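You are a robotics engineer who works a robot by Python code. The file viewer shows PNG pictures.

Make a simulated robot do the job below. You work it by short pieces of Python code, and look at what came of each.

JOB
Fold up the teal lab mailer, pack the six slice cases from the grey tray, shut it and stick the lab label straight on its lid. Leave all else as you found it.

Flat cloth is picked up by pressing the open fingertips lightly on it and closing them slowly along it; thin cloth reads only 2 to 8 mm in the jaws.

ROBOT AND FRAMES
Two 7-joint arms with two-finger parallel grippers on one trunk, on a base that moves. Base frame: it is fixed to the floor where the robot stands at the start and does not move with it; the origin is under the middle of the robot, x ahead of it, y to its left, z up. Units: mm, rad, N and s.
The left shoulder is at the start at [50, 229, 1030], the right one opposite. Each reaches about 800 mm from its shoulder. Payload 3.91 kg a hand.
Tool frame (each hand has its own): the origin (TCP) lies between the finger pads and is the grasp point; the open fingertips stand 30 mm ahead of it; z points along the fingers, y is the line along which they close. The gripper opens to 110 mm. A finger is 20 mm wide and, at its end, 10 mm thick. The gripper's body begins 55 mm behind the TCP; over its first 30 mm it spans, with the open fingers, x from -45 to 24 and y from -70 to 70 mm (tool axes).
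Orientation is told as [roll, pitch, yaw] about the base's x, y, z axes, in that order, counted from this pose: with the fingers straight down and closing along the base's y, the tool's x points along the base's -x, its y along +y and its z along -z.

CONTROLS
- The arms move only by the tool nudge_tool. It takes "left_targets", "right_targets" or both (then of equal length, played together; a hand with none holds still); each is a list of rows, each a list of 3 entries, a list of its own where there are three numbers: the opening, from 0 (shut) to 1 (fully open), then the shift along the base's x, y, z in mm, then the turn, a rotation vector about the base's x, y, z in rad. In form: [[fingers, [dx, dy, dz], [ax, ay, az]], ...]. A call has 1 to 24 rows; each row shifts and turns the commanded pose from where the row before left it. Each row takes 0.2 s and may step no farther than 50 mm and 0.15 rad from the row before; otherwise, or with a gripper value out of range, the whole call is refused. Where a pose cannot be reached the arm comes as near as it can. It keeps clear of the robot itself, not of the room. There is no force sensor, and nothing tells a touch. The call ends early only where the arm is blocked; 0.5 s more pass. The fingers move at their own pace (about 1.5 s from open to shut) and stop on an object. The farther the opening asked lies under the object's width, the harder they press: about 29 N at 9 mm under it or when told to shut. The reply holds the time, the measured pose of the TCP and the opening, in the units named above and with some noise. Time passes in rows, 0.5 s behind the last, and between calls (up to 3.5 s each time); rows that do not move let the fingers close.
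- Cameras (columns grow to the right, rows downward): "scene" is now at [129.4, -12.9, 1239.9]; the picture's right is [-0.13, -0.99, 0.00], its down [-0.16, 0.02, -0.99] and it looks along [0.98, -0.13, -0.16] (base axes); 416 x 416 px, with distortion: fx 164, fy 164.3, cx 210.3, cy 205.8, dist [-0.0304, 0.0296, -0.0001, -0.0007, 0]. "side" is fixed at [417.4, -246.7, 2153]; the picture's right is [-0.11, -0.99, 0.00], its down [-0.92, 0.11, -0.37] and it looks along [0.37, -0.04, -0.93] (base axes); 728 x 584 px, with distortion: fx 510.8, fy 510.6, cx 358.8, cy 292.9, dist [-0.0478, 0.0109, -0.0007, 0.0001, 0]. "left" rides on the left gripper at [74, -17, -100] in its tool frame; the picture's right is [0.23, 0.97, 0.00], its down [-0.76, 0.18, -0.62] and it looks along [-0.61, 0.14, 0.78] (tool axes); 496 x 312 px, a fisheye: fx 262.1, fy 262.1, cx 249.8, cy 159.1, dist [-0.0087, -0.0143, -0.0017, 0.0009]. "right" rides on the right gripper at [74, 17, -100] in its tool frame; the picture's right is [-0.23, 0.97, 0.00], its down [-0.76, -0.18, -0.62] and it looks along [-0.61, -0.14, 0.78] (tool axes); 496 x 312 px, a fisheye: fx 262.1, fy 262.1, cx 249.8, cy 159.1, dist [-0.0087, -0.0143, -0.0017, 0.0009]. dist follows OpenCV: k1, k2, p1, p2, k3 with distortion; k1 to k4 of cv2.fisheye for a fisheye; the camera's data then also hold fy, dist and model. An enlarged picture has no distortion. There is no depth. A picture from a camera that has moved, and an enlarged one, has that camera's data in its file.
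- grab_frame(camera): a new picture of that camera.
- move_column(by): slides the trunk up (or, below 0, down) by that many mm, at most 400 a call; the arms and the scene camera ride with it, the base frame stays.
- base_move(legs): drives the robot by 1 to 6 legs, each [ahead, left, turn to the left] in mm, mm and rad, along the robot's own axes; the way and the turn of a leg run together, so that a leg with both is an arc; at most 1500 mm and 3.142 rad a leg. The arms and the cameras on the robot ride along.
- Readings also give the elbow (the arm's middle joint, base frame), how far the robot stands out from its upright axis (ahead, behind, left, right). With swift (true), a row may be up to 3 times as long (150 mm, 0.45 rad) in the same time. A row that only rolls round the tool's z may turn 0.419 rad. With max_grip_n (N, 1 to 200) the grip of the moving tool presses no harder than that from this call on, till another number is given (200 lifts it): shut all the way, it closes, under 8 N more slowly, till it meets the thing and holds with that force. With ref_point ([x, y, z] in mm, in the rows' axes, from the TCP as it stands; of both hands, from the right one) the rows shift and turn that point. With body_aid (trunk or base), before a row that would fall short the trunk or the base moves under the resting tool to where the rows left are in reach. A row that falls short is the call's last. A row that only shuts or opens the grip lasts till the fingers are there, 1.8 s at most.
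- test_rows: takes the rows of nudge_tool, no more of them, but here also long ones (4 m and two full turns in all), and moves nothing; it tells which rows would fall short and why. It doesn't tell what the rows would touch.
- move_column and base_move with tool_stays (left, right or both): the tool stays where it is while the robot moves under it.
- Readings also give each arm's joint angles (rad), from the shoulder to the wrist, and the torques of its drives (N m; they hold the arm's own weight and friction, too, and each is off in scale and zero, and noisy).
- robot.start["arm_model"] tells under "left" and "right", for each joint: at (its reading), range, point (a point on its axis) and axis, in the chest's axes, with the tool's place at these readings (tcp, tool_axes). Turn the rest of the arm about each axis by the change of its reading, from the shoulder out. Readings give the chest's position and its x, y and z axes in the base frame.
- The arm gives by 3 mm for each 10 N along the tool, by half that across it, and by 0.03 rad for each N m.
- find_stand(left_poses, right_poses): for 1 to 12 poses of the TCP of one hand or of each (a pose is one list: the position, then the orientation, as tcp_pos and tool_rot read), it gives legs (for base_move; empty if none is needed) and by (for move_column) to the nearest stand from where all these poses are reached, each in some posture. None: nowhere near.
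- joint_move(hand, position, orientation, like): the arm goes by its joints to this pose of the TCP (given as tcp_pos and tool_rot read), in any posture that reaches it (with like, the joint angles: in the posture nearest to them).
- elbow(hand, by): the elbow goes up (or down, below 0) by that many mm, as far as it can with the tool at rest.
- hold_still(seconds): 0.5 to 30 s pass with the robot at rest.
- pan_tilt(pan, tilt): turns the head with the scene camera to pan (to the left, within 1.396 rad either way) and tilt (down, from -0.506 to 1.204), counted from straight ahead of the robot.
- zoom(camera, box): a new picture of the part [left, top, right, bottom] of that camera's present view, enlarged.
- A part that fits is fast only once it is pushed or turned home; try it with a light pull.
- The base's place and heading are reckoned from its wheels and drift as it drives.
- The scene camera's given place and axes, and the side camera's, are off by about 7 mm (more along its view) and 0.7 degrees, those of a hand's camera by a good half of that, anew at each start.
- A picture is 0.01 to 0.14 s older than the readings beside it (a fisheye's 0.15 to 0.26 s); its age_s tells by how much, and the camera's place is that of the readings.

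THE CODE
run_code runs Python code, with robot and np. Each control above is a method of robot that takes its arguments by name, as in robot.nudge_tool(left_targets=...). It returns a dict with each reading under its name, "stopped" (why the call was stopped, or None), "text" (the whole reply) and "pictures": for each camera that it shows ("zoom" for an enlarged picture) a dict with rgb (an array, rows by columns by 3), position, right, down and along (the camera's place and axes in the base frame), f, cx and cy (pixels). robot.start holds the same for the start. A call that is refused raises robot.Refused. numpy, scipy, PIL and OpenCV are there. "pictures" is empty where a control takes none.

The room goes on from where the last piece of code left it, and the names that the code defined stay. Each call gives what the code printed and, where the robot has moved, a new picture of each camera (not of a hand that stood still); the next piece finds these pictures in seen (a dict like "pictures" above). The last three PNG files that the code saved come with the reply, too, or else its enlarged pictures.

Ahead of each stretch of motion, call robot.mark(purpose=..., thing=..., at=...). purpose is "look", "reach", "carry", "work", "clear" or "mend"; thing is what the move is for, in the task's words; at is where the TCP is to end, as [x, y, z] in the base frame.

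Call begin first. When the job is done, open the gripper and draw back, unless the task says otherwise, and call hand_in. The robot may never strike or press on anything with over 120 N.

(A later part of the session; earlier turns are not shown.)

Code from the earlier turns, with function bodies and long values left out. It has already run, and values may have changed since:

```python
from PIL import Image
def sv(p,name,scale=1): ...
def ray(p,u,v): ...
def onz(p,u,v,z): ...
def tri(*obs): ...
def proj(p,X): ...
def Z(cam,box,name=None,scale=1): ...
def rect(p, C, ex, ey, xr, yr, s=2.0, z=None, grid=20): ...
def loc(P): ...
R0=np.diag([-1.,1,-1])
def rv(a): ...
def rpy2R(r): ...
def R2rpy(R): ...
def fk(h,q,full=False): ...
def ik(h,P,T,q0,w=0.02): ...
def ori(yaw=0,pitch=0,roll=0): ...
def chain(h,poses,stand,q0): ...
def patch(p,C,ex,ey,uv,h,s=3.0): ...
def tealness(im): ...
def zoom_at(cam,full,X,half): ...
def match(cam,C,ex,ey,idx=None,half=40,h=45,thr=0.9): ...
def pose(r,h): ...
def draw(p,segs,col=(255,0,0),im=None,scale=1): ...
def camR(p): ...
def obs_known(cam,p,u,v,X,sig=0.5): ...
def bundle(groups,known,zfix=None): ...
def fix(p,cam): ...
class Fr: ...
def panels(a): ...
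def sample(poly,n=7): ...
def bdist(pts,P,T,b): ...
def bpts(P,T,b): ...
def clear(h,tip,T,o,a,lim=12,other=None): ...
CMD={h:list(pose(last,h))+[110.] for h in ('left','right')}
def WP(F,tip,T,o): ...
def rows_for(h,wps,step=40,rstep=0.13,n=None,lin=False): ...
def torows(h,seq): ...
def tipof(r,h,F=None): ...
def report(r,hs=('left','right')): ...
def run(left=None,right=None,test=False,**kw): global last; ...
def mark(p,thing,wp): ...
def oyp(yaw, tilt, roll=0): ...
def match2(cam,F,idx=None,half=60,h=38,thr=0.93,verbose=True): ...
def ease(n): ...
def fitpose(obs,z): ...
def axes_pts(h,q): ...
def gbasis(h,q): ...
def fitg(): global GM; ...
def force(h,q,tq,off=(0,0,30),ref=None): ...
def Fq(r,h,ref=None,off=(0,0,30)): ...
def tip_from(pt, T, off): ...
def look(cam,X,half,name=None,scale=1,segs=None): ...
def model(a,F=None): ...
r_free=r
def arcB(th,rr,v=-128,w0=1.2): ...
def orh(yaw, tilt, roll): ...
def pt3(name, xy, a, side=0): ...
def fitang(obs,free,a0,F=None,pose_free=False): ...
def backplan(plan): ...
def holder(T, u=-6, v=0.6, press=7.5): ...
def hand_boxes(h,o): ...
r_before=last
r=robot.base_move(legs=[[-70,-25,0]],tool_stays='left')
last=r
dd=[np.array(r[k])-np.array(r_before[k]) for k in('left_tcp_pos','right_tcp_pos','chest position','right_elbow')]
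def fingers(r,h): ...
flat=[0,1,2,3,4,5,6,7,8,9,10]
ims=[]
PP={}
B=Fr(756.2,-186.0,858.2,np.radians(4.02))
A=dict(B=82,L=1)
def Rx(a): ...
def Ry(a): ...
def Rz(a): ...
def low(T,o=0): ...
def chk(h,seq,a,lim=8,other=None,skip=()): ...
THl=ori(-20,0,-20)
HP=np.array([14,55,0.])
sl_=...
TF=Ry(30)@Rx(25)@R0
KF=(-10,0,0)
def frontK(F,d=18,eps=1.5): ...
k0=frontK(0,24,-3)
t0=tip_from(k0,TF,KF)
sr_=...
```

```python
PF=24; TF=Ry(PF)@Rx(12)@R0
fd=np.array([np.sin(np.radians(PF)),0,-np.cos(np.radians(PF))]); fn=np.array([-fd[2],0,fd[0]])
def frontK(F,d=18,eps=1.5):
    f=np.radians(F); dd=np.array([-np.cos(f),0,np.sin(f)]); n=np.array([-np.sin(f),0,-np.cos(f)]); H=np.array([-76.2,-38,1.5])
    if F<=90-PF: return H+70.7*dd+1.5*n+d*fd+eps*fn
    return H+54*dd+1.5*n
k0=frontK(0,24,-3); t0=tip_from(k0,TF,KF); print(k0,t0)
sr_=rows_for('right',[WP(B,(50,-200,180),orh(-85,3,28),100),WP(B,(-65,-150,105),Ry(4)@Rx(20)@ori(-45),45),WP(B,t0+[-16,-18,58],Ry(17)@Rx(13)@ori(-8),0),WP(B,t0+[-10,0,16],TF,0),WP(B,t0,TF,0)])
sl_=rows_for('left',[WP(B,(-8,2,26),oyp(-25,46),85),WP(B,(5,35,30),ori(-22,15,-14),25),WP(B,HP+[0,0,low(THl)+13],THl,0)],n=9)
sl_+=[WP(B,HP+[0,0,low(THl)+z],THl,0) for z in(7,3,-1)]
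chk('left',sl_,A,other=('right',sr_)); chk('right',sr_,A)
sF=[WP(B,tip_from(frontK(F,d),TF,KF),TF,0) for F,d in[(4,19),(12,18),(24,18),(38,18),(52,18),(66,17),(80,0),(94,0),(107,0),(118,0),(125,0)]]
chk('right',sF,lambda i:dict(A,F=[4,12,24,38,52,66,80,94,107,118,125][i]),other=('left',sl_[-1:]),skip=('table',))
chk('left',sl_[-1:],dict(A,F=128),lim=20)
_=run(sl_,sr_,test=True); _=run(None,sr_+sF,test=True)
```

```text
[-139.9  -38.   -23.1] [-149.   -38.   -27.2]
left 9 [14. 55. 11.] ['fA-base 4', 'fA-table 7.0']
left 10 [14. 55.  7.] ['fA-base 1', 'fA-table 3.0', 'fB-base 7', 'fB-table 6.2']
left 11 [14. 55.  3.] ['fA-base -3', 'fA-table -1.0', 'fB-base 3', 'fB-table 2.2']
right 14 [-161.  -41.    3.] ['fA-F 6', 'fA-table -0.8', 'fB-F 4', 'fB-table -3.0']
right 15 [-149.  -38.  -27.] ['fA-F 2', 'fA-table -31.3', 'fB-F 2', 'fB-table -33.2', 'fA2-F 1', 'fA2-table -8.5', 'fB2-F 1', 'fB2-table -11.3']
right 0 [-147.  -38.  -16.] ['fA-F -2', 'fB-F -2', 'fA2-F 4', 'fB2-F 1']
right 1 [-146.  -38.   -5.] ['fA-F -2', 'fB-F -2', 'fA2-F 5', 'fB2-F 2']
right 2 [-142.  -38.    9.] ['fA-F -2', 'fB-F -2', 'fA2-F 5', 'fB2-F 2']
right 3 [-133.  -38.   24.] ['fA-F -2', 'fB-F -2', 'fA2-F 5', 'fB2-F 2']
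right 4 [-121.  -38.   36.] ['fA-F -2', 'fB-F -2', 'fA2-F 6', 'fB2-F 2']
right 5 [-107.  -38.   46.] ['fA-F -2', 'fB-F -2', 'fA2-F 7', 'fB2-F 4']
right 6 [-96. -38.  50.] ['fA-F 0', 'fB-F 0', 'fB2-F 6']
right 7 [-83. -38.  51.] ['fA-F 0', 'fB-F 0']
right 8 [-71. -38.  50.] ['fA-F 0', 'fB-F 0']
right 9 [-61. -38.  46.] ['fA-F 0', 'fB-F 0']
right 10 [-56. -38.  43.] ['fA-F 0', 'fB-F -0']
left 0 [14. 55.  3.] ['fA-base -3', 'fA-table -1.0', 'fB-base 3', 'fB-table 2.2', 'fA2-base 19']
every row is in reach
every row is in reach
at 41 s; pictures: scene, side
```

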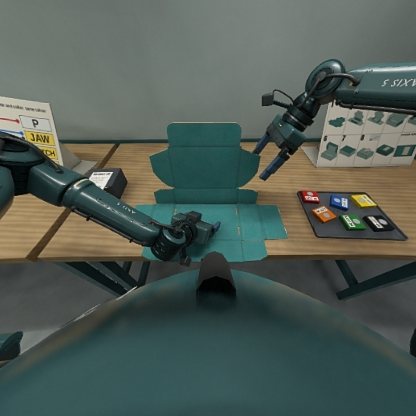

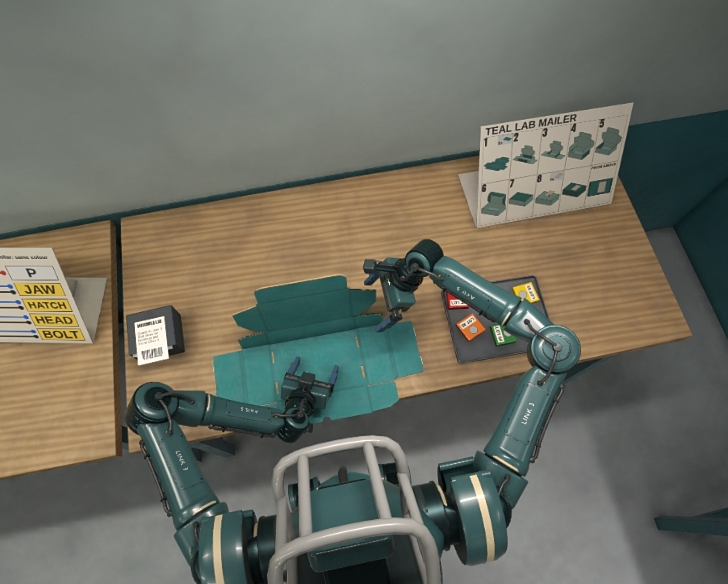

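```python
k0=frontK(0,24,-6); t0=tip_from(k0,TF,KF)
sr_=rows_for('right',[WP(B,(50,-200,180),orh(-85,3,28),100),WP(B,(-65,-150,105),Ry(4)@Rx(20)@ori(-45),45),WP(B,t0+[-16,-18,58],Ry(17)@Rx(13)@ori(-8),0),WP(B,t0+[-11,0,18],TF,0),WP(B,t0,TF,0)])
mark('reach','front wall of the teal lab mailer',sr_[-1])
r=run(sl_,sr_); r_f=r
print(Fq(r,'left'),Fq(r,'right'))
pd=look('side',B.w([-60,0,30]),90,'a.png',1.5,model(A)+fingers(r,'left')+fingers(r,'right'))
pr=look('right',B.w([-140,-38,0]),90,'b.png',1.5,model(A))
```

```text
t 44.8 rows 16
left tip [16.3 53.1 12.8] err [ 2.3 -1.9  9.5] rot err [-0.7 -1.6  0.5] open 0.0 q [1.72, 0.58, -2.1, 1.73, 1.82, -0.79, 0.65] elb [-128.  360.  347.] tq [19.04, 0.26, 9.14, -0.94, 0.14, 0.24, 0.13]
right tip [-154.5  -38.6  -26.3] err [-2.8 -0.6  2.2] rot err [ 0.1  0.3 -0. ] open 0.0 q [1.57, 0.23, -2.21, 2.35, -2.53, 1.25, -0.77] elb [ -91. -306.  306.] tq [12.29, -0.07, 4.93, 1.46, -0.39, 0.09, -0.12]
[ 0.4 -2.4 -6.1] [-2.  -1.2  3.9]
at 45 s; pictures: scene, right, left, side, a.png, b.png
```

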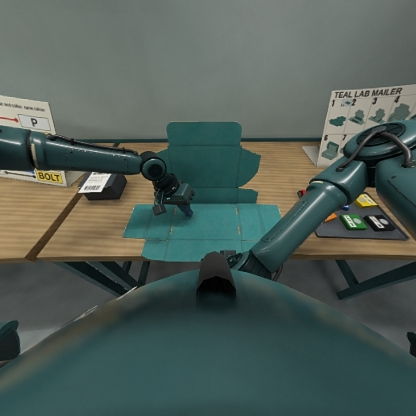

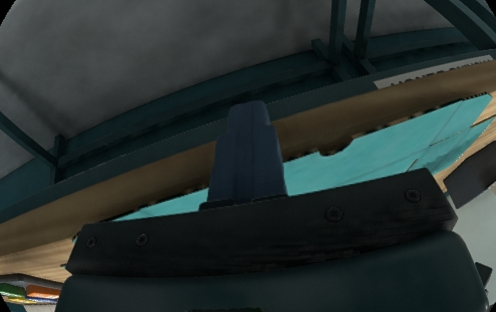

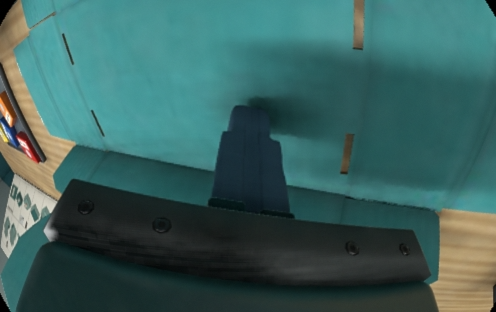

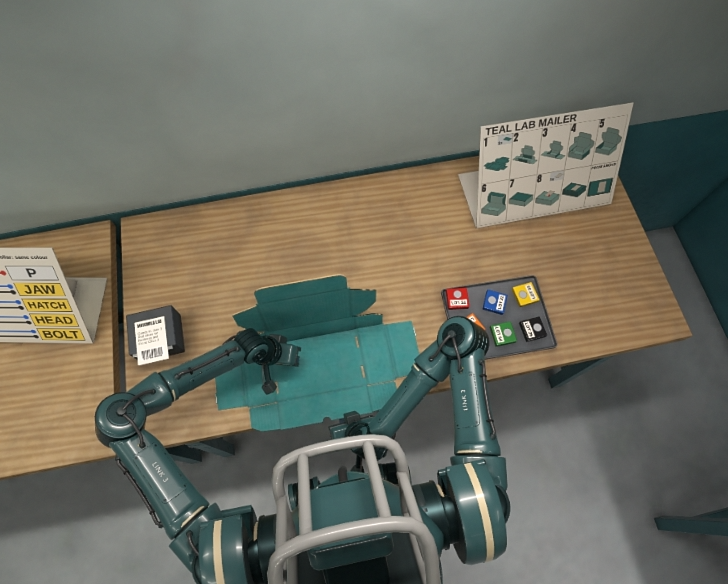

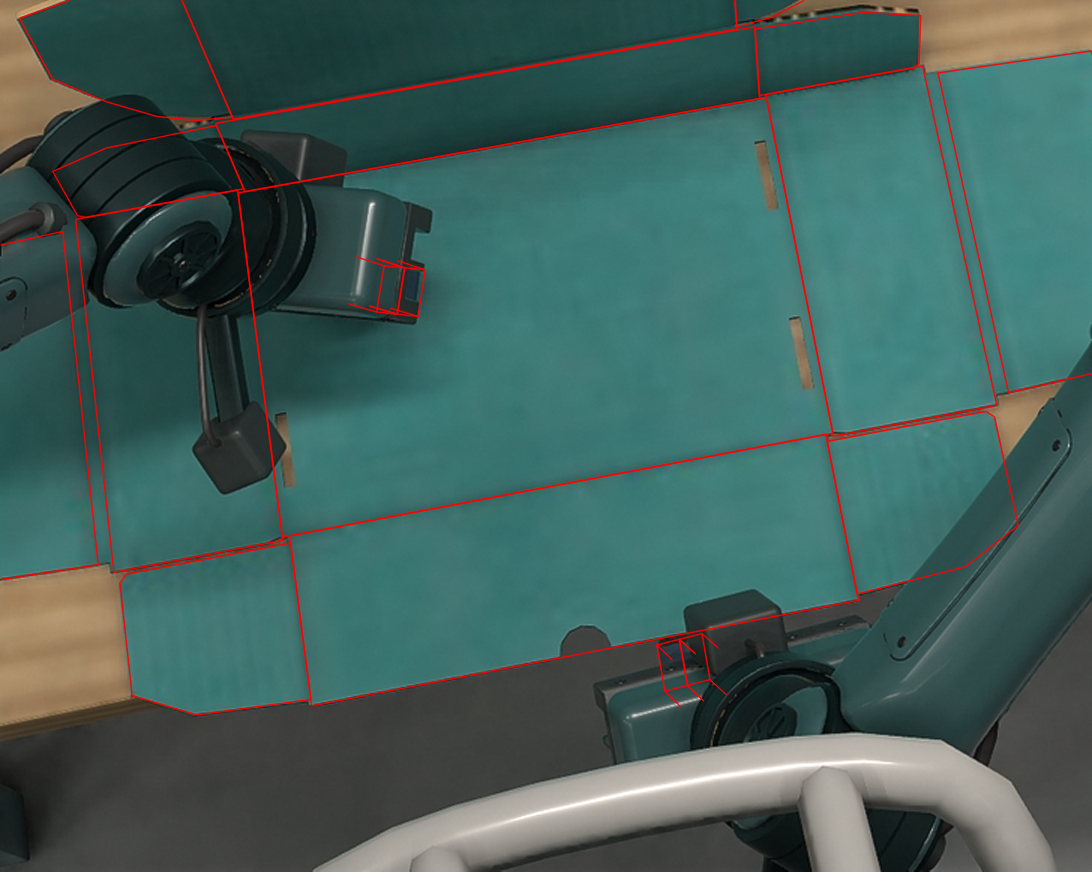

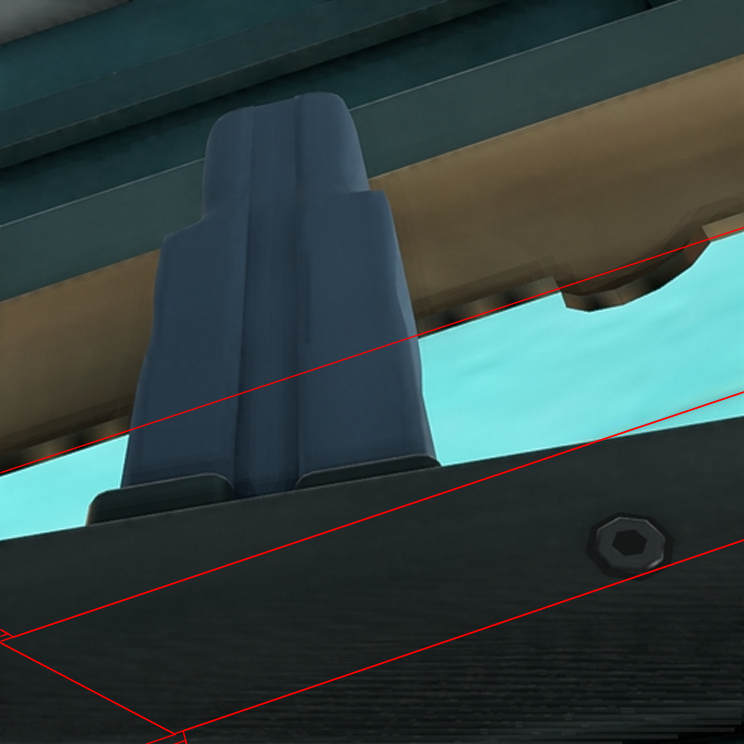

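```python
CMD['left'][0],CMD['left'][1]=pose(r,'left'); r_lf=r
THl_=B.R.T@CMD['left'][1]
sl_=[WP(B,[15,54,low(THl)+z],THl,0) for z in(3.5,-1.5)]
FS=[4,12,24,38,52,66,80,94,107,118,125]
sF=[WP(B,tip_from(frontK(0,23,-2),TF,KF),TF,0),WP(B,tip_from(frontK(0,22,0),TF,KF),TF,0)]+[WP(B,tip_from(frontK(F,d,2.5),TF,KF),TF,0) for F,d in zip(FS,[19,18,18,18,18,17,0,0,0,0,0])]
mark('work','front wall: fold up',sF[-1])
r=run(sl_,sF)
print(Fq(r,'left',r_lf),Fq(r,'right',r_f))
A['F']=125
pd=look('side',B.w([-40,0,30]),90,'a.png',1.5,model(A))
ps=look('scene',B.w([-40,0,30]),70,'b.png',2,model(A))
```

```text
t 47.8 rows 13
left tip [17.8 53.8  7.5] err [ 2.8 -0.2  4.6] rot err [-0.4 -0.6  0.1] open 0.0 q [1.69, 0.57, -2.09, 1.7, 1.84, -0.8, 0.61] elb [-127.  356.  345.] tq [10.74, -0.64, 4.45, -0.06, 0.48, -0.62, 0.07]
right tip [-61.1 -38.6  44. ] err [-5.5 -0.6  1.5] rot err [-0.   0.3  0.1] open 0.0 q [1.8, 0.38, -2.09, 2.2, -2.17, 1.03, -1.14] elb [-110. -344.  382.] tq [13.63, 1.98, 5.45, -2.44, -1.16, 0.11, -0.15]
[ 2.4  3.  16.2] [-5.1 -1.7  3.5]
at 48 s; pictures: scene, right, left, side, a.png, b.png
```

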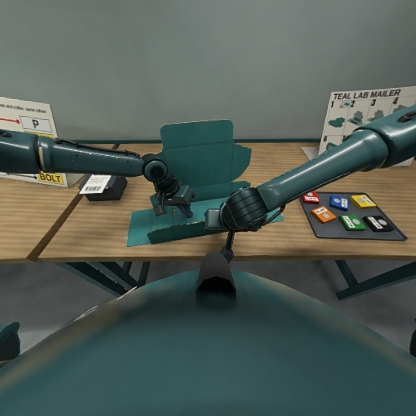

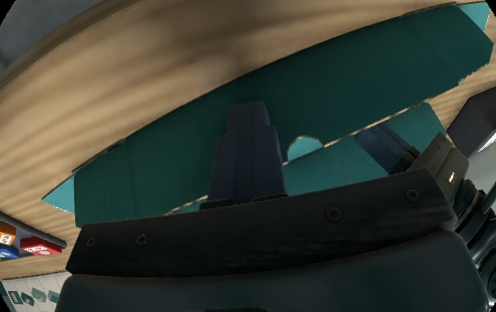

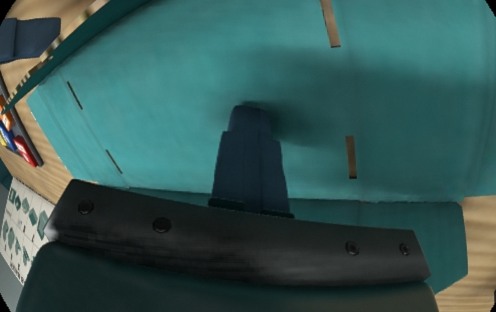

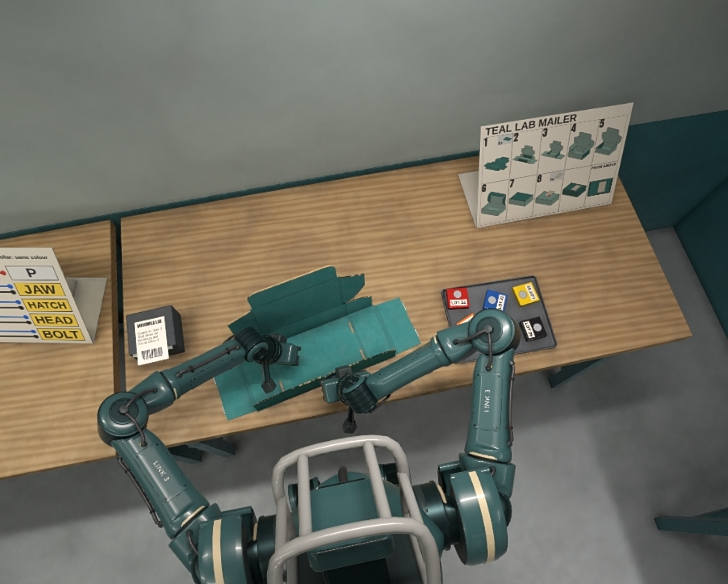

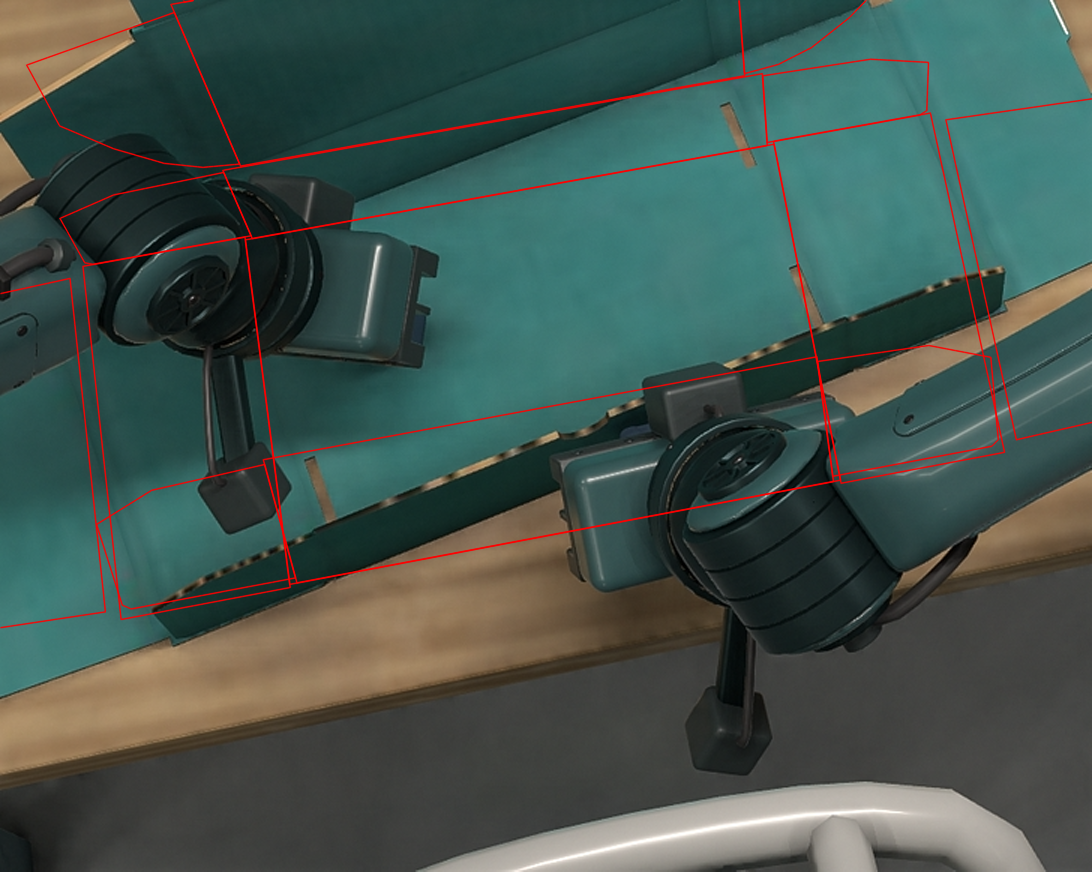

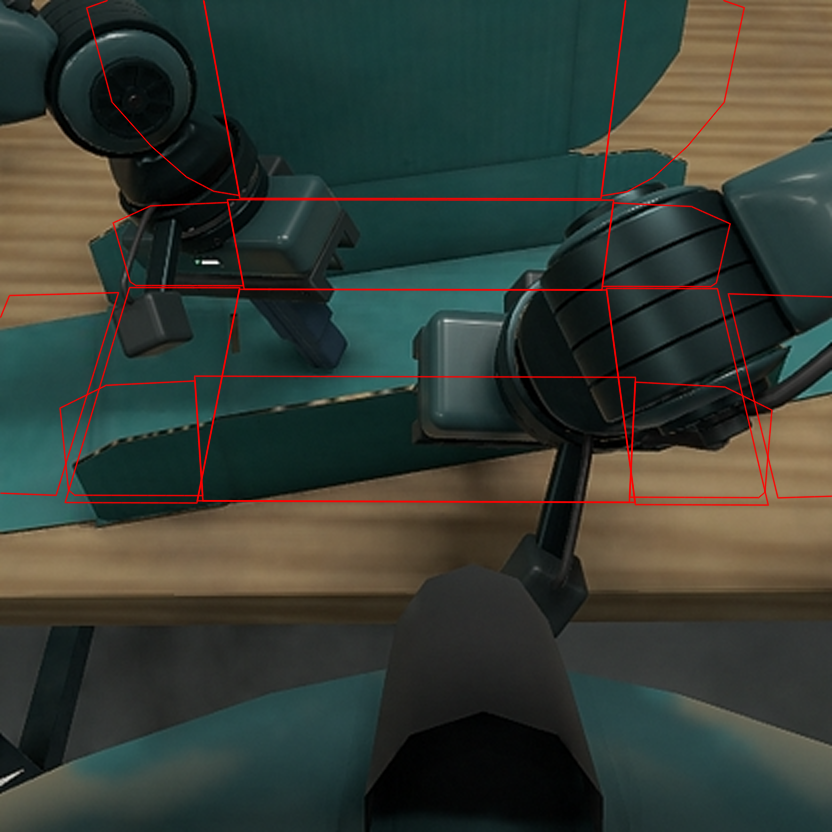

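```python
def boxpose(Bg,idx,cams=('side','scene'),h=40):
    ob=[]
    for cam in cams: ob+=match2(cam,Bg,idx=idx,half={'side':70,'scene':50}.get(cam,110),h=h)
    F,e=fitpose(ob,Bg.o[2]); print(F,e); return F
ob=[(pd,738/1.5,134/1.5,'base',(40,-110),1),(pd,318/1.5,490/1.5,'base',(-39.5,109.5),1),(pd,155/1.5,609/1.5,'eFl',(-127,184),0),(pd,1003/1.5,270/1.5,'eFr',(-127,-184),0),(ps,75/2,467/2,'eFl',(-127,184),0)]
A['F']=95
A,Bg=fitang(ob,['F'],A,pose_free=True)
Bn=boxpose(Bg,[0,1,2,3,4,5,6,7])
A,_=fitang(ob,['F'],A,F=Bn)
B=Bn; report(last)
```

```text
{'F': 93.5} Fr(777.9,-186.6,858.2,15.51deg) res [0.7 1.6 1.3 0.8 1.6]
side 0:0.22(-3.0,-4.0) 1:0.76(-0.3,0.0) 2:0.99(-0.7,0.3) 3:0.83(6.3,0.3) 4:0.65(-20.0,-16.0) 5:1.00(-0.7,0.3) 6:1.00(-1.0,0.0) 7:0.79(4.3,0.3)
scene 0:0.95(-1.0,-0.7) 1:0.32(-15.3,6.0) 2:0.50(-20.0,20.0) 3:0.76(3.7,17.7) 4:1.00(0.0,-0.3) 5:1.00(0.0,0.0) 6:0.72(6.0,-9.3) 7:1.00(-2.0,-0.7)
Fr(777.1,-187.0,858.2,15.39deg) [0.7 0.5 0.5 0.6 0.3 0.3 0.9]
{'F': 94.3}  res [0.8 1.9 1.3 0.9 1.7]
left tip [ 8.1 55.7  7.5] err [ 2.7 -0.8  4.6] rot err [-0.5 -0.5  0.1] open 0.0 q [1.69, 0.57, -2.09, 1.7, 1.84, -0.8, 0.61] elb [-74. 380. 345.] tq [10.74, -0.64, 4.45, -0.06, 0.48, -0.62, 0.07]
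right tip [-87.3 -19.3  44. ] err [-5.5  0.5  1.5] rot err [0.  0.3 0.1] open 0.0 q [1.8, 0.38, -2.09, 2.2, -2.17, 1.03, -1.14] elb [-195. -309.  382.] tq [13.63, 1.98, 5.45, -2.44, -1.16, 0.11, -0.15]
at 48 s; pictures: 482_zoom.png, 483_zoom.png, 484_zoom.png
```

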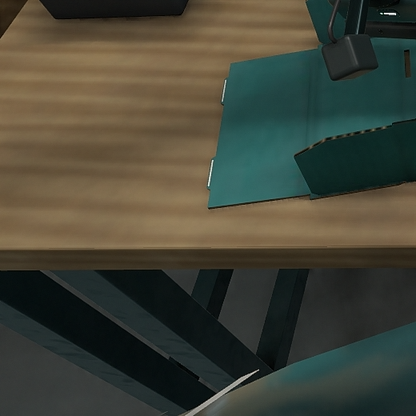

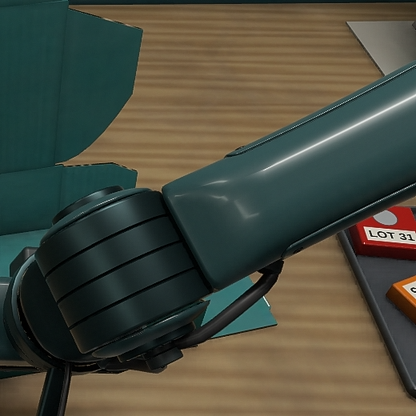

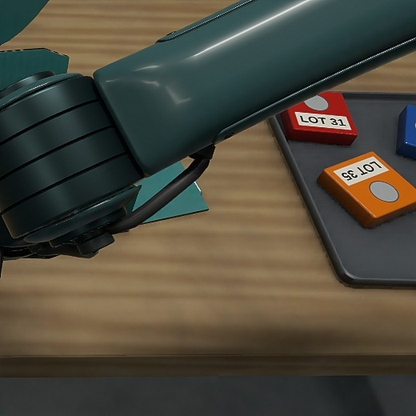

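```python
TFn=B.R.T@CMD['right'][1]
def fK(F,v,rr=50):
    f=np.radians(F); return np.array([-76.2,v,1.5])+rr*np.array([-np.cos(f),0,np.sin(f)])+1.5*np.array([-np.sin(f),0,-np.cos(f)])
pl=[(90,-5,47),(87,15,48),(88,32,49),(97,38,50),(108,38,50),(118,38,50),(125,38,50),(127,38,50)]
KC=(-10,-10,0)
print([ (TFn@np.array([-10,y,0])).round(1) for y in(-10,10)])
s=[WP(B,tip_from(fK(F,v,rr),TFn,(-10,0,0)),TFn,0) for F,v,rr in pl]
chk('right',s,lambda i:dict(A,F=pl[i][0]),other=('left',[CMD['left']]),lim=10)
chk('left',[CMD['left']],dict(A,F=128),lim=15)
rt=robot.test_rows(right_targets=torows('right',s)); print(rt['text'])
```

```text
[array([  7.9, -11.6,   2.2]), array([10.1,  8. ,  6. ])]
right 0 [-87.  -3.  44.] ['fA-F -1', 'fB-F 1', 'fA2-F 9']
right 1 [-89.  17.  45.] ['fA-F -1', 'fB-F 1', 'fA2-F 8', 'fB2-F 9']
right 2 [-88.  34.  46.] ['fA-F -1', 'fB-F 0', 'fA2-F 9', 'fB2-F 10']
right 3 [-81.  40.  47.] ['fA-F 0', 'fB-F 0']
right 4 [-71.  40.  45.] ['fA-F 0', 'fB-F 0']
right 5 [-63.  40.  42.] ['fA-F 0', 'fB-F 0']
right 6 [-58.  40.  39.] ['fA-F 0', 'fB-F -0', 'rail-OTHER.cam 21']
right 7 [-56.  40.  38.] ['fA-F 0', 'fB-F -0', 'rail-OTHER.cam 20']
left 0 [ 5. 56.  3.] ['fA-base -3', 'fA-table -1.5', 'fB-base 2', 'fB-table 1.7']
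every row is in reach
at 48 s; pictures: scene, side
```

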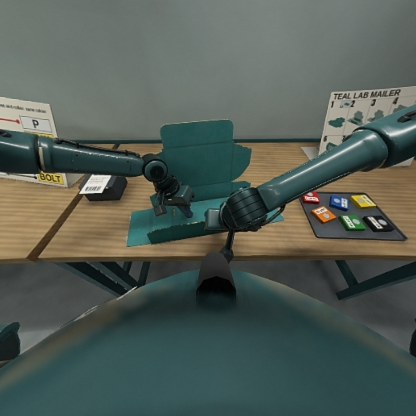

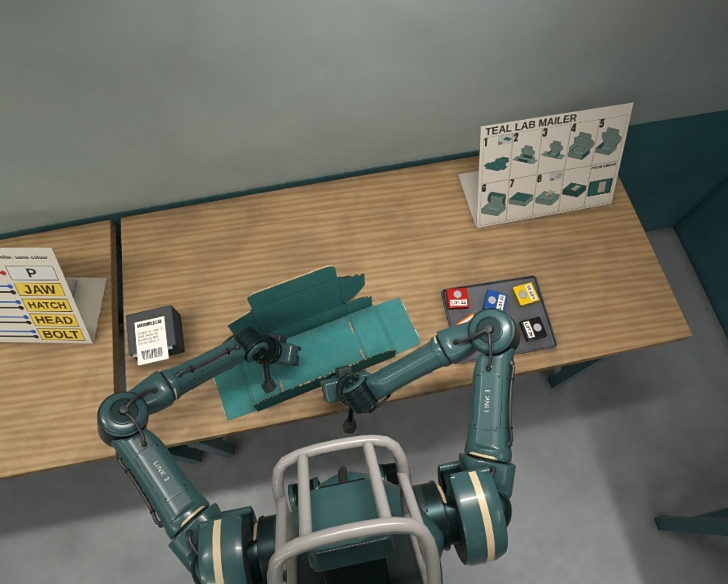

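```python
mark('work','front wall: overbend',s[-1])
r=run([WP(B,[6,56,low(THl)-2.5],B.R.T@CMD['left'][1],0)],s)
print(Fq(r,'left',r_lf),Fq(r,'right',r_f))
A['F']=126
pd=look('side',B.w([-40,0,30]),100,'a.png',1.5,model(A))
ps=look('scene',B.w([-40,0,30]),75,'b.png',2,model(A))
```

```text
t 49.8 rows 8
left tip [ 8.2 55.7  7.5] err [ 2.2 -0.3  5.6] rot err [-0.6 -0.4  0.2] open 0.0 q [1.7, 0.57, -2.09, 1.7, 1.84, -0.8, 0.61] elb [-72. 385. 345.] tq [11.99, -0.49, 4.6, -0.25, 0.2, -0.53, 0.07]
right tip [-59.2  41.3  41. ] err [-3.   1.5  2.7] rot err [0.1 0.  0.1] open 0.0 q [1.77, 0.17, -2.03, 2.01, -2.09, 1.04, -1.14] elb [-168. -258.  371.] tq [14.45, 1.87, 5.41, -2.86, -0.99, 0.28, -0.13]
[ 1.3  2.2 15. ] [-4.7 -0.9  3.8]
at 50 s; pictures: scene, right, side, a.png, b.png
```

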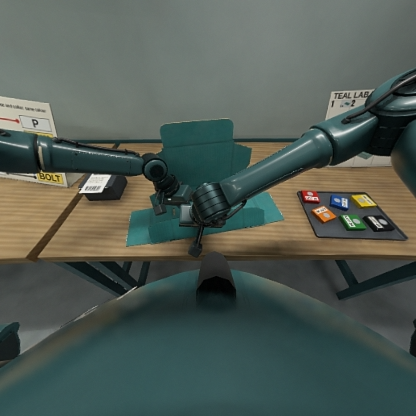

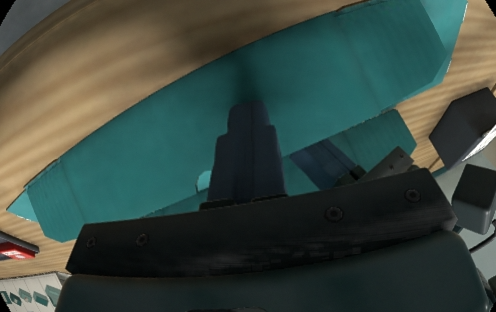

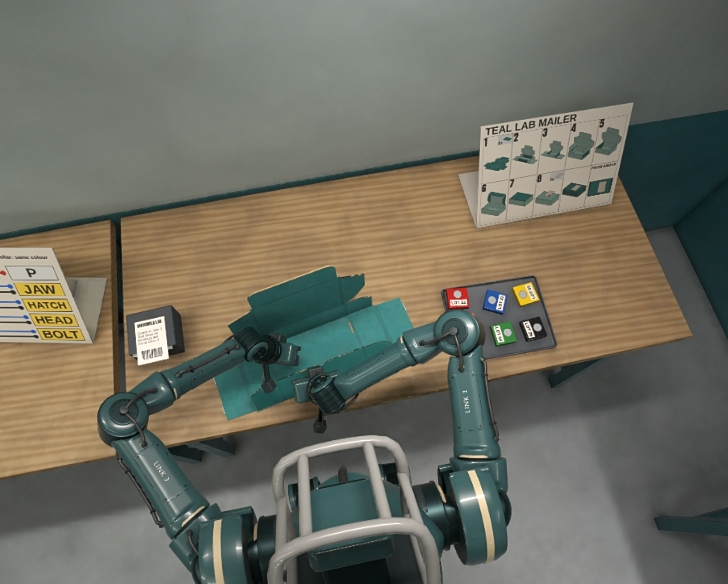

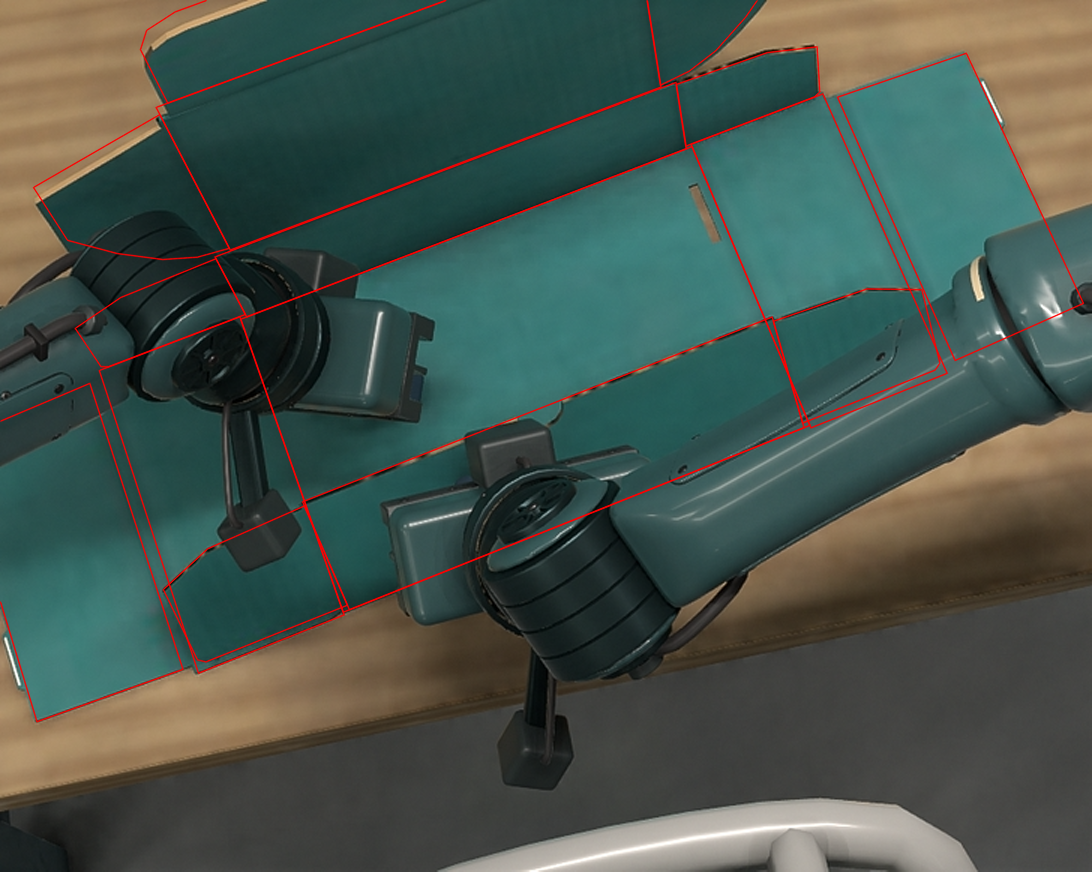

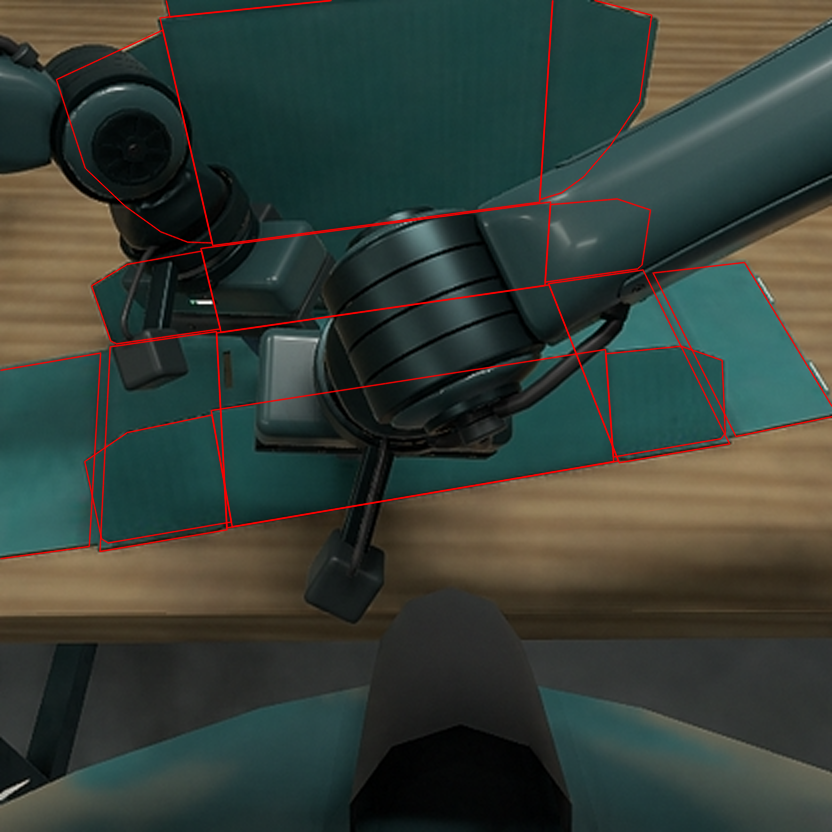

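```python
A.update(F=88,B=83,L=2)
def touch(T,pt,n,o=0,gap=0):
    # tip centre such that the closed fingertip's leading corner lies on the plane (pt,n), on its n side
    n=np.array(n,float); c=min((T@np.array([x,y,0]))@n for x in(-10,10) for y in(-o/2-10,o/2+10))
    return np.array(pt,float)+n*(gap-c)
def ear_tip(name,e,T,a,rr=52,hh=32,gap=0):
    aa=dict(a); aa[name]=e; sg=1 if name[-1]=='l' else -1; su=-1 if name[1]=='F' else 1
    xy=(su*(75+hh),sg*(113+rr)); p=pt3(name,xy,aa,-1); n=(p-pt3(name,xy,aa,0))/1.5
    return touch(T,p,n,0,gap)
TE=ori(0,0,40)
e0=ear_tip('eFr',0,TE,A,gap=10); print(e0)
sr_=[WP(B,tip_from(fK(F,v),TFn,(-10,0,0)),TFn,0) for F,v in[(118,38),(104,35),(88,28)]]
c0=CMD['right']; CMD['right']=list(sr_[-1])
sr_+=rows_for('right',[WP(B,(-108,-20,46),Rz(-9)@Ry(19)@Rx(18)@R0,0),WP(B,(-108,-120,38),ori(-2,6,34),0),WP(B,e0,TE,0)],step=36); CMD['right']=c0
TH2=ori(-90,0,-15); HP=np.array([0,62,0.]); lo=low(TH2,80)
sl_=[tuple(CMD['left'])]*3+rows_for('left',[WP(B,(6,57,20),B.R.T@CMD['left'][1],6),WP(B,HP+[0,0,lo+16],TH2,80)],rstep=0.145)+[WP(B,HP+[0,0,lo+z],TH2,80) for z in(8,3,-2)]
print(len(sl_),len(sr_))
chk('right',sr_,lambda i:dict(A,F=max(88,[118,104][i] if i<2 else 0)),other=('left',sl_)); chk('left',sl_,A,other=('right',sr_))
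rt=robot.test_rows(left_targets=torows('left',sl_),right_targets=torows('right',sr_+[sr_[-1]]*(len(sl_)-len(sr_)))); print(rt['text'])
```

```text
[ -99.1 -167.7   33.2]
14 10
right 0 [-63.  40.  42.] ['fA-F 0', 'fB-F 0']
right 1 [-75.  37.  46.] ['fA-F 0', 'fB-F 0']
right 2 [-88.  30.  47.] ['fA-F 0', 'fB-F 0']
left 0 [ 6. 56.  2.] ['fA-base -4', 'fA-table -2.5', 'fB-base 1', 'fB-table 0.7']
left 1 [ 6. 56.  2.] ['fA-base -4', 'fA-table -2.5', 'fB-base 1', 'fB-table 0.7']
left 2 [ 6. 56.  2.] ['fA-base -4', 'fA-table -2.5', 'fB-base 1', 'fB-table 0.7']
left 11 [-0. 62. 11.] ['fA-base 6', 'fA-table 8.0', 'fB-base 6', 'fB-table 8.0']
left 12 [-0. 62.  6.] ['fA-base 2', 'fA-table 3.0', 'fB-base 2', 'fB-table 3.0']
left 13 [-0. 62.  1.] ['fA-base -3', 'fA-table -2.0', 'fB-base -3', 'fB-table -2.0']
every row is in reach
at 50 s; pictures: scene, side
```

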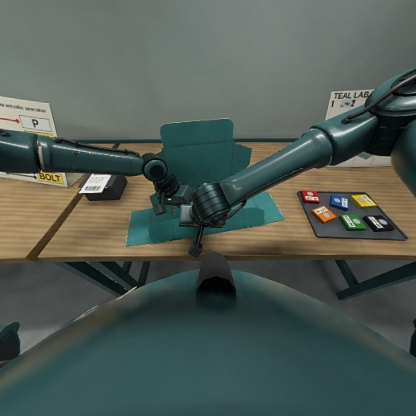

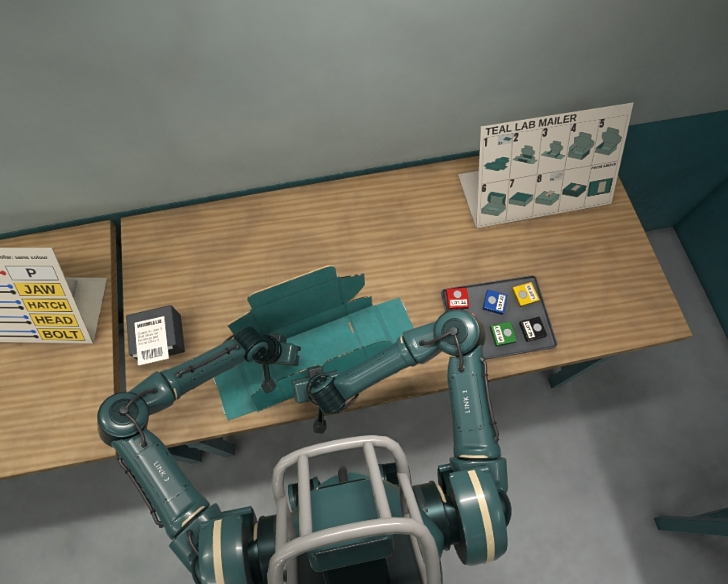

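```python
sl_[-1]=WP(B,HP+[0,0,lo-3],TH2,80)
mark('reach','front right ear of the teal lab mailer',sr_[-1])
r=run(sl_,sr_); r_e=r
print(Fq(r,'left'),Fq(r,'right'))
pd=look('side',B.w([0,0,30]),110,'a.png',1.5,model(A))
ps=look('scene',B.w([0,0,30]),80,'b.png',2,model(A))
```

```text
t 53.6 rows 14
left tip [ 0.7 62.6  7.5] err [0.7 0.6 7.9] rot err [-0.  -0.2 -0.3] open 80.2 q [1.7, 0.56, -2.07, 1.77, 1.68, -0.88, -0.24] elb [-74. 381. 345.] tq [8.22, -0.45, 2.06, -0.91, -0.26, -0.23, 0.09]
right tip [ -99.  -168.1   33.8] err [ 0.1 -0.5  0.6] rot err [-0.1  0.1  0.1] open 0.0 q [1.62, 1.03, -2.01, 1.82, -0.9, 0.9, -2.95] elb [-337. -447.  318.] tq [12.26, -0.38, 6.6, -0.14, 0.43, -0.18, -0.14]
[-2.3  2.2 20.6] [-0.4 -0.5  2.7]
at 54 s; pictures: scene, right, left, side, a.png, b.png
```

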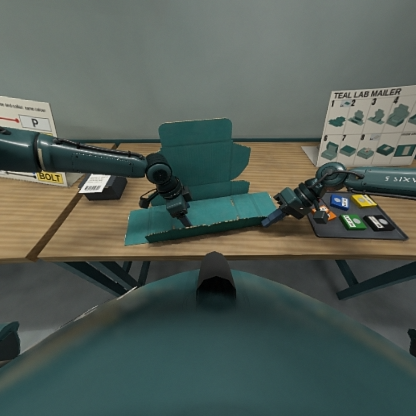

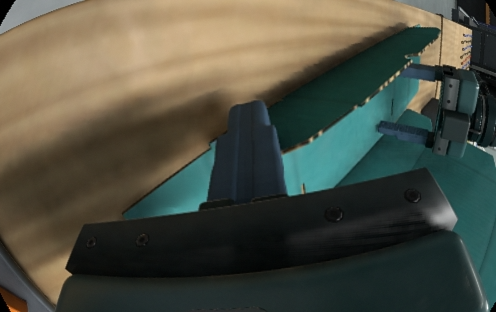

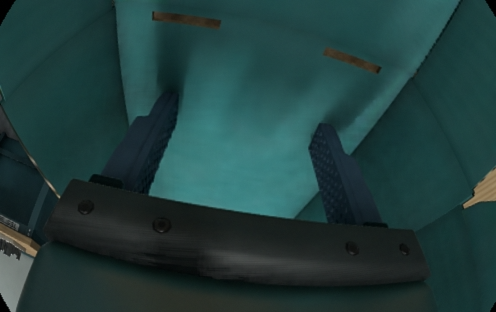

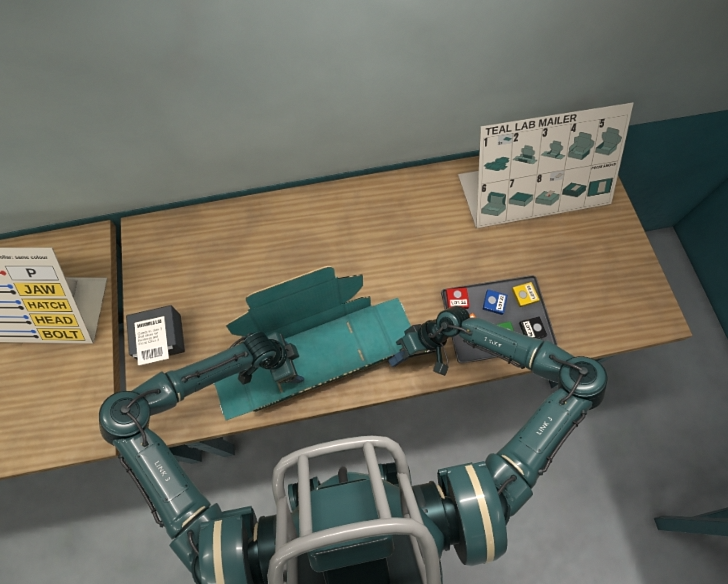

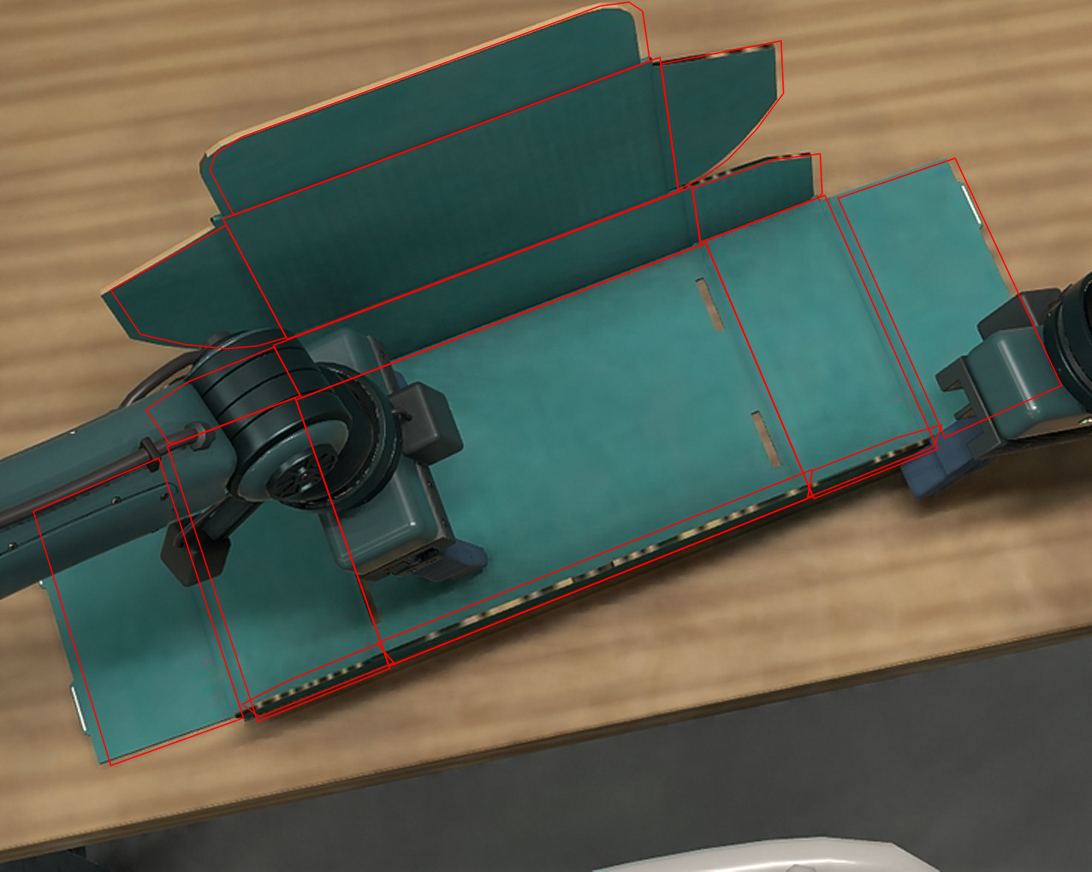

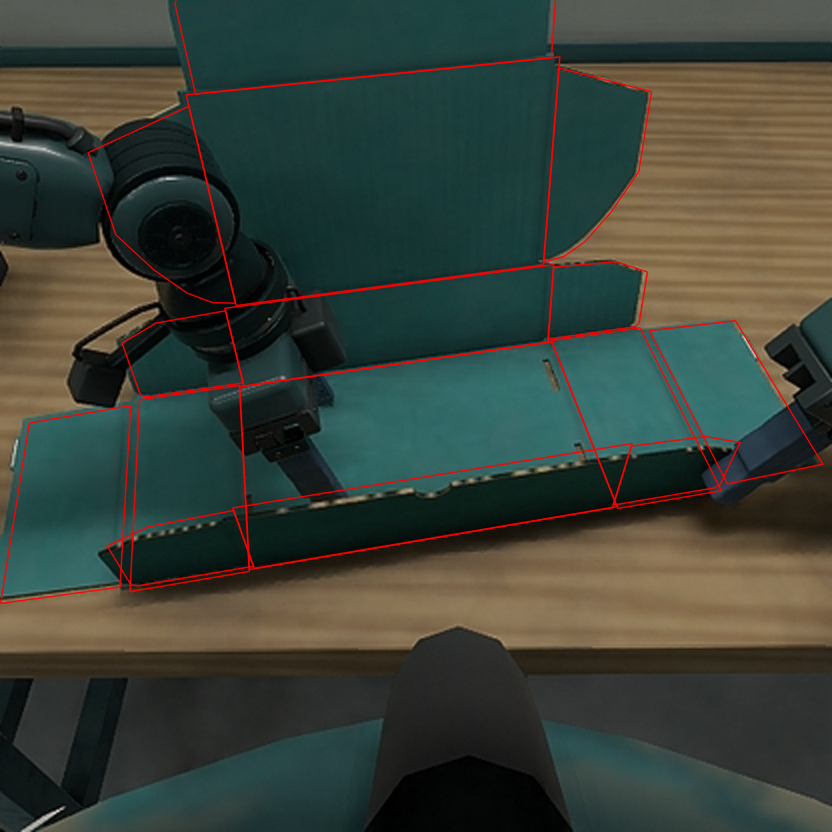

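```python
Bn=boxpose(B,[2,3,4,5,6,7]); B=Bn
ob=[(pd,238/1.5,716/1.5,'eFl',(-127,184),0),(ps,100/2,552/2,'eFl',(-127,184),0),(ps,738/2,447/2,'eFr',(-127,-184),0),(pd,811/1.5,154/1.5,'eBr',(127,-184),0),(pd,102/1.5,294/1.5,'Dl',(263,165.3),0),(pd,213/1.5,219/1.5,'L',(290,105.5),0),(pd,652/1.5,61/1.5,'L',(290,-105.5),0),(pd,775/1.5,43/1.5,'Dr',(263,-165.3),0)]
A,_=fitang(ob,['F','B','L','Dr'],A)
TE=ori(-25,0,40)
ES=[10,28,46,64,82,98,112,123,130,130]
s1=[WP(B,ear_tip('eFr',e,TE if i>2 else ori(-6-6*i,0,40),A),TE if i>2 else ori(-6-6*i,0,40),0) for i,e in enumerate(ES)]
back=[WP(B,ear_tip('eFr',e,TE,A),TE,0) for e in(112,88)]
chk('right',s1+back,lambda i:dict(A,eFr=(ES+[112,88])[i]),other=('left',[CMD['left']]),skip=('fA-eFr','fB-eFr'))
c0=CMD['right']; CMD['right']=list(back[-1])
b0=ear_tip('eBr',0,TE,A,gap=8); print(b0)
s2=rows_for('right',[WP(B,(10,-170,32),TE,0),WP(B,(65,-208,33),TE,0),WP(B,(102,-203,33),TE,0),WP(B,b0,TE,0)],step=32); CMD['right']=c0
chk('right',s2,dict(A,eFr=84))
s3=[WP(B,ear_tip('eBr',e,TE,A),TE,0) for e in ES]
chk('right',s3,lambda i:dict(A,eFr=84,eBr=ES[i]),other=('left',[CMD['left']]),skip=('fA-eBr','fB-eBr'))
rt=robot.test_rows(right_targets=torows('right',s1+back+s2+s3[::3])); print(rt['text'],len(s2))
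```

```text
side 2:0.99(1.3,4.3) 3:0.99(1.0,4.7) 4:0.42(-5.3,10.3) 5:1.00(2.3,4.7) 6:1.00(0.7,4.3) 7:0.60(-16.7,-6.3)
scene 2:0.99(0.7,3.7) 3:0.50(13.0,4.3) 4:1.00(3.0,3.7) 5:1.00(2.7,4.3) 6:1.00(0.0,3.3) 7:0.80(-1.3,3.0)
Fr(777.4,-182.5,858.2,15.13deg) [0.5 0.3 0.4 0.6 0.5 0.4 0.2 0.6]
{'F': 81.5, 'B': 82.8, 'L': 3.1, 'Dr': -0.2}  res [1.9 1.4 2.4 0.6 1.5 1.1 0.1 0.9]
right 0 [ -86. -169.   33.] ['fA2-eFr -1', 'fB2-eFr 3']
right 1 [ -70. -169.   35.] ['fA2-eFr 2']
right 2 [ -53. -162.   38.] ['fA2-eFr 7']
[ 102.4 -167.7   30.9]
right 6 [ 102. -168.   31.] ['fB-eBr 6', 'fA2-eBr 8', 'fB2-eBr 4']
right 0 [  84. -169.   33.] ['fA2-eBr 2', 'fB2-eBr 1', 'rail-Dr 6']
right 1 [  66. -167.   36.] ['fA2-eBr 5', 'fB2-eBr 5']
right 3 [  39. -150.   39.] ['rail-Dr 6']
right 7 [ 30. -96.  40.] ['box-Dr 8']
right 8 [ 32. -90.  40.] ['box-Dr 5']
right 9 [ 32. -90.  40.] ['box-Dr 5']
every row is in reach 7
at 54 s; pictures: scene, side, 512_zoom.png, 513_zoom.png, 514_zoom.png
```

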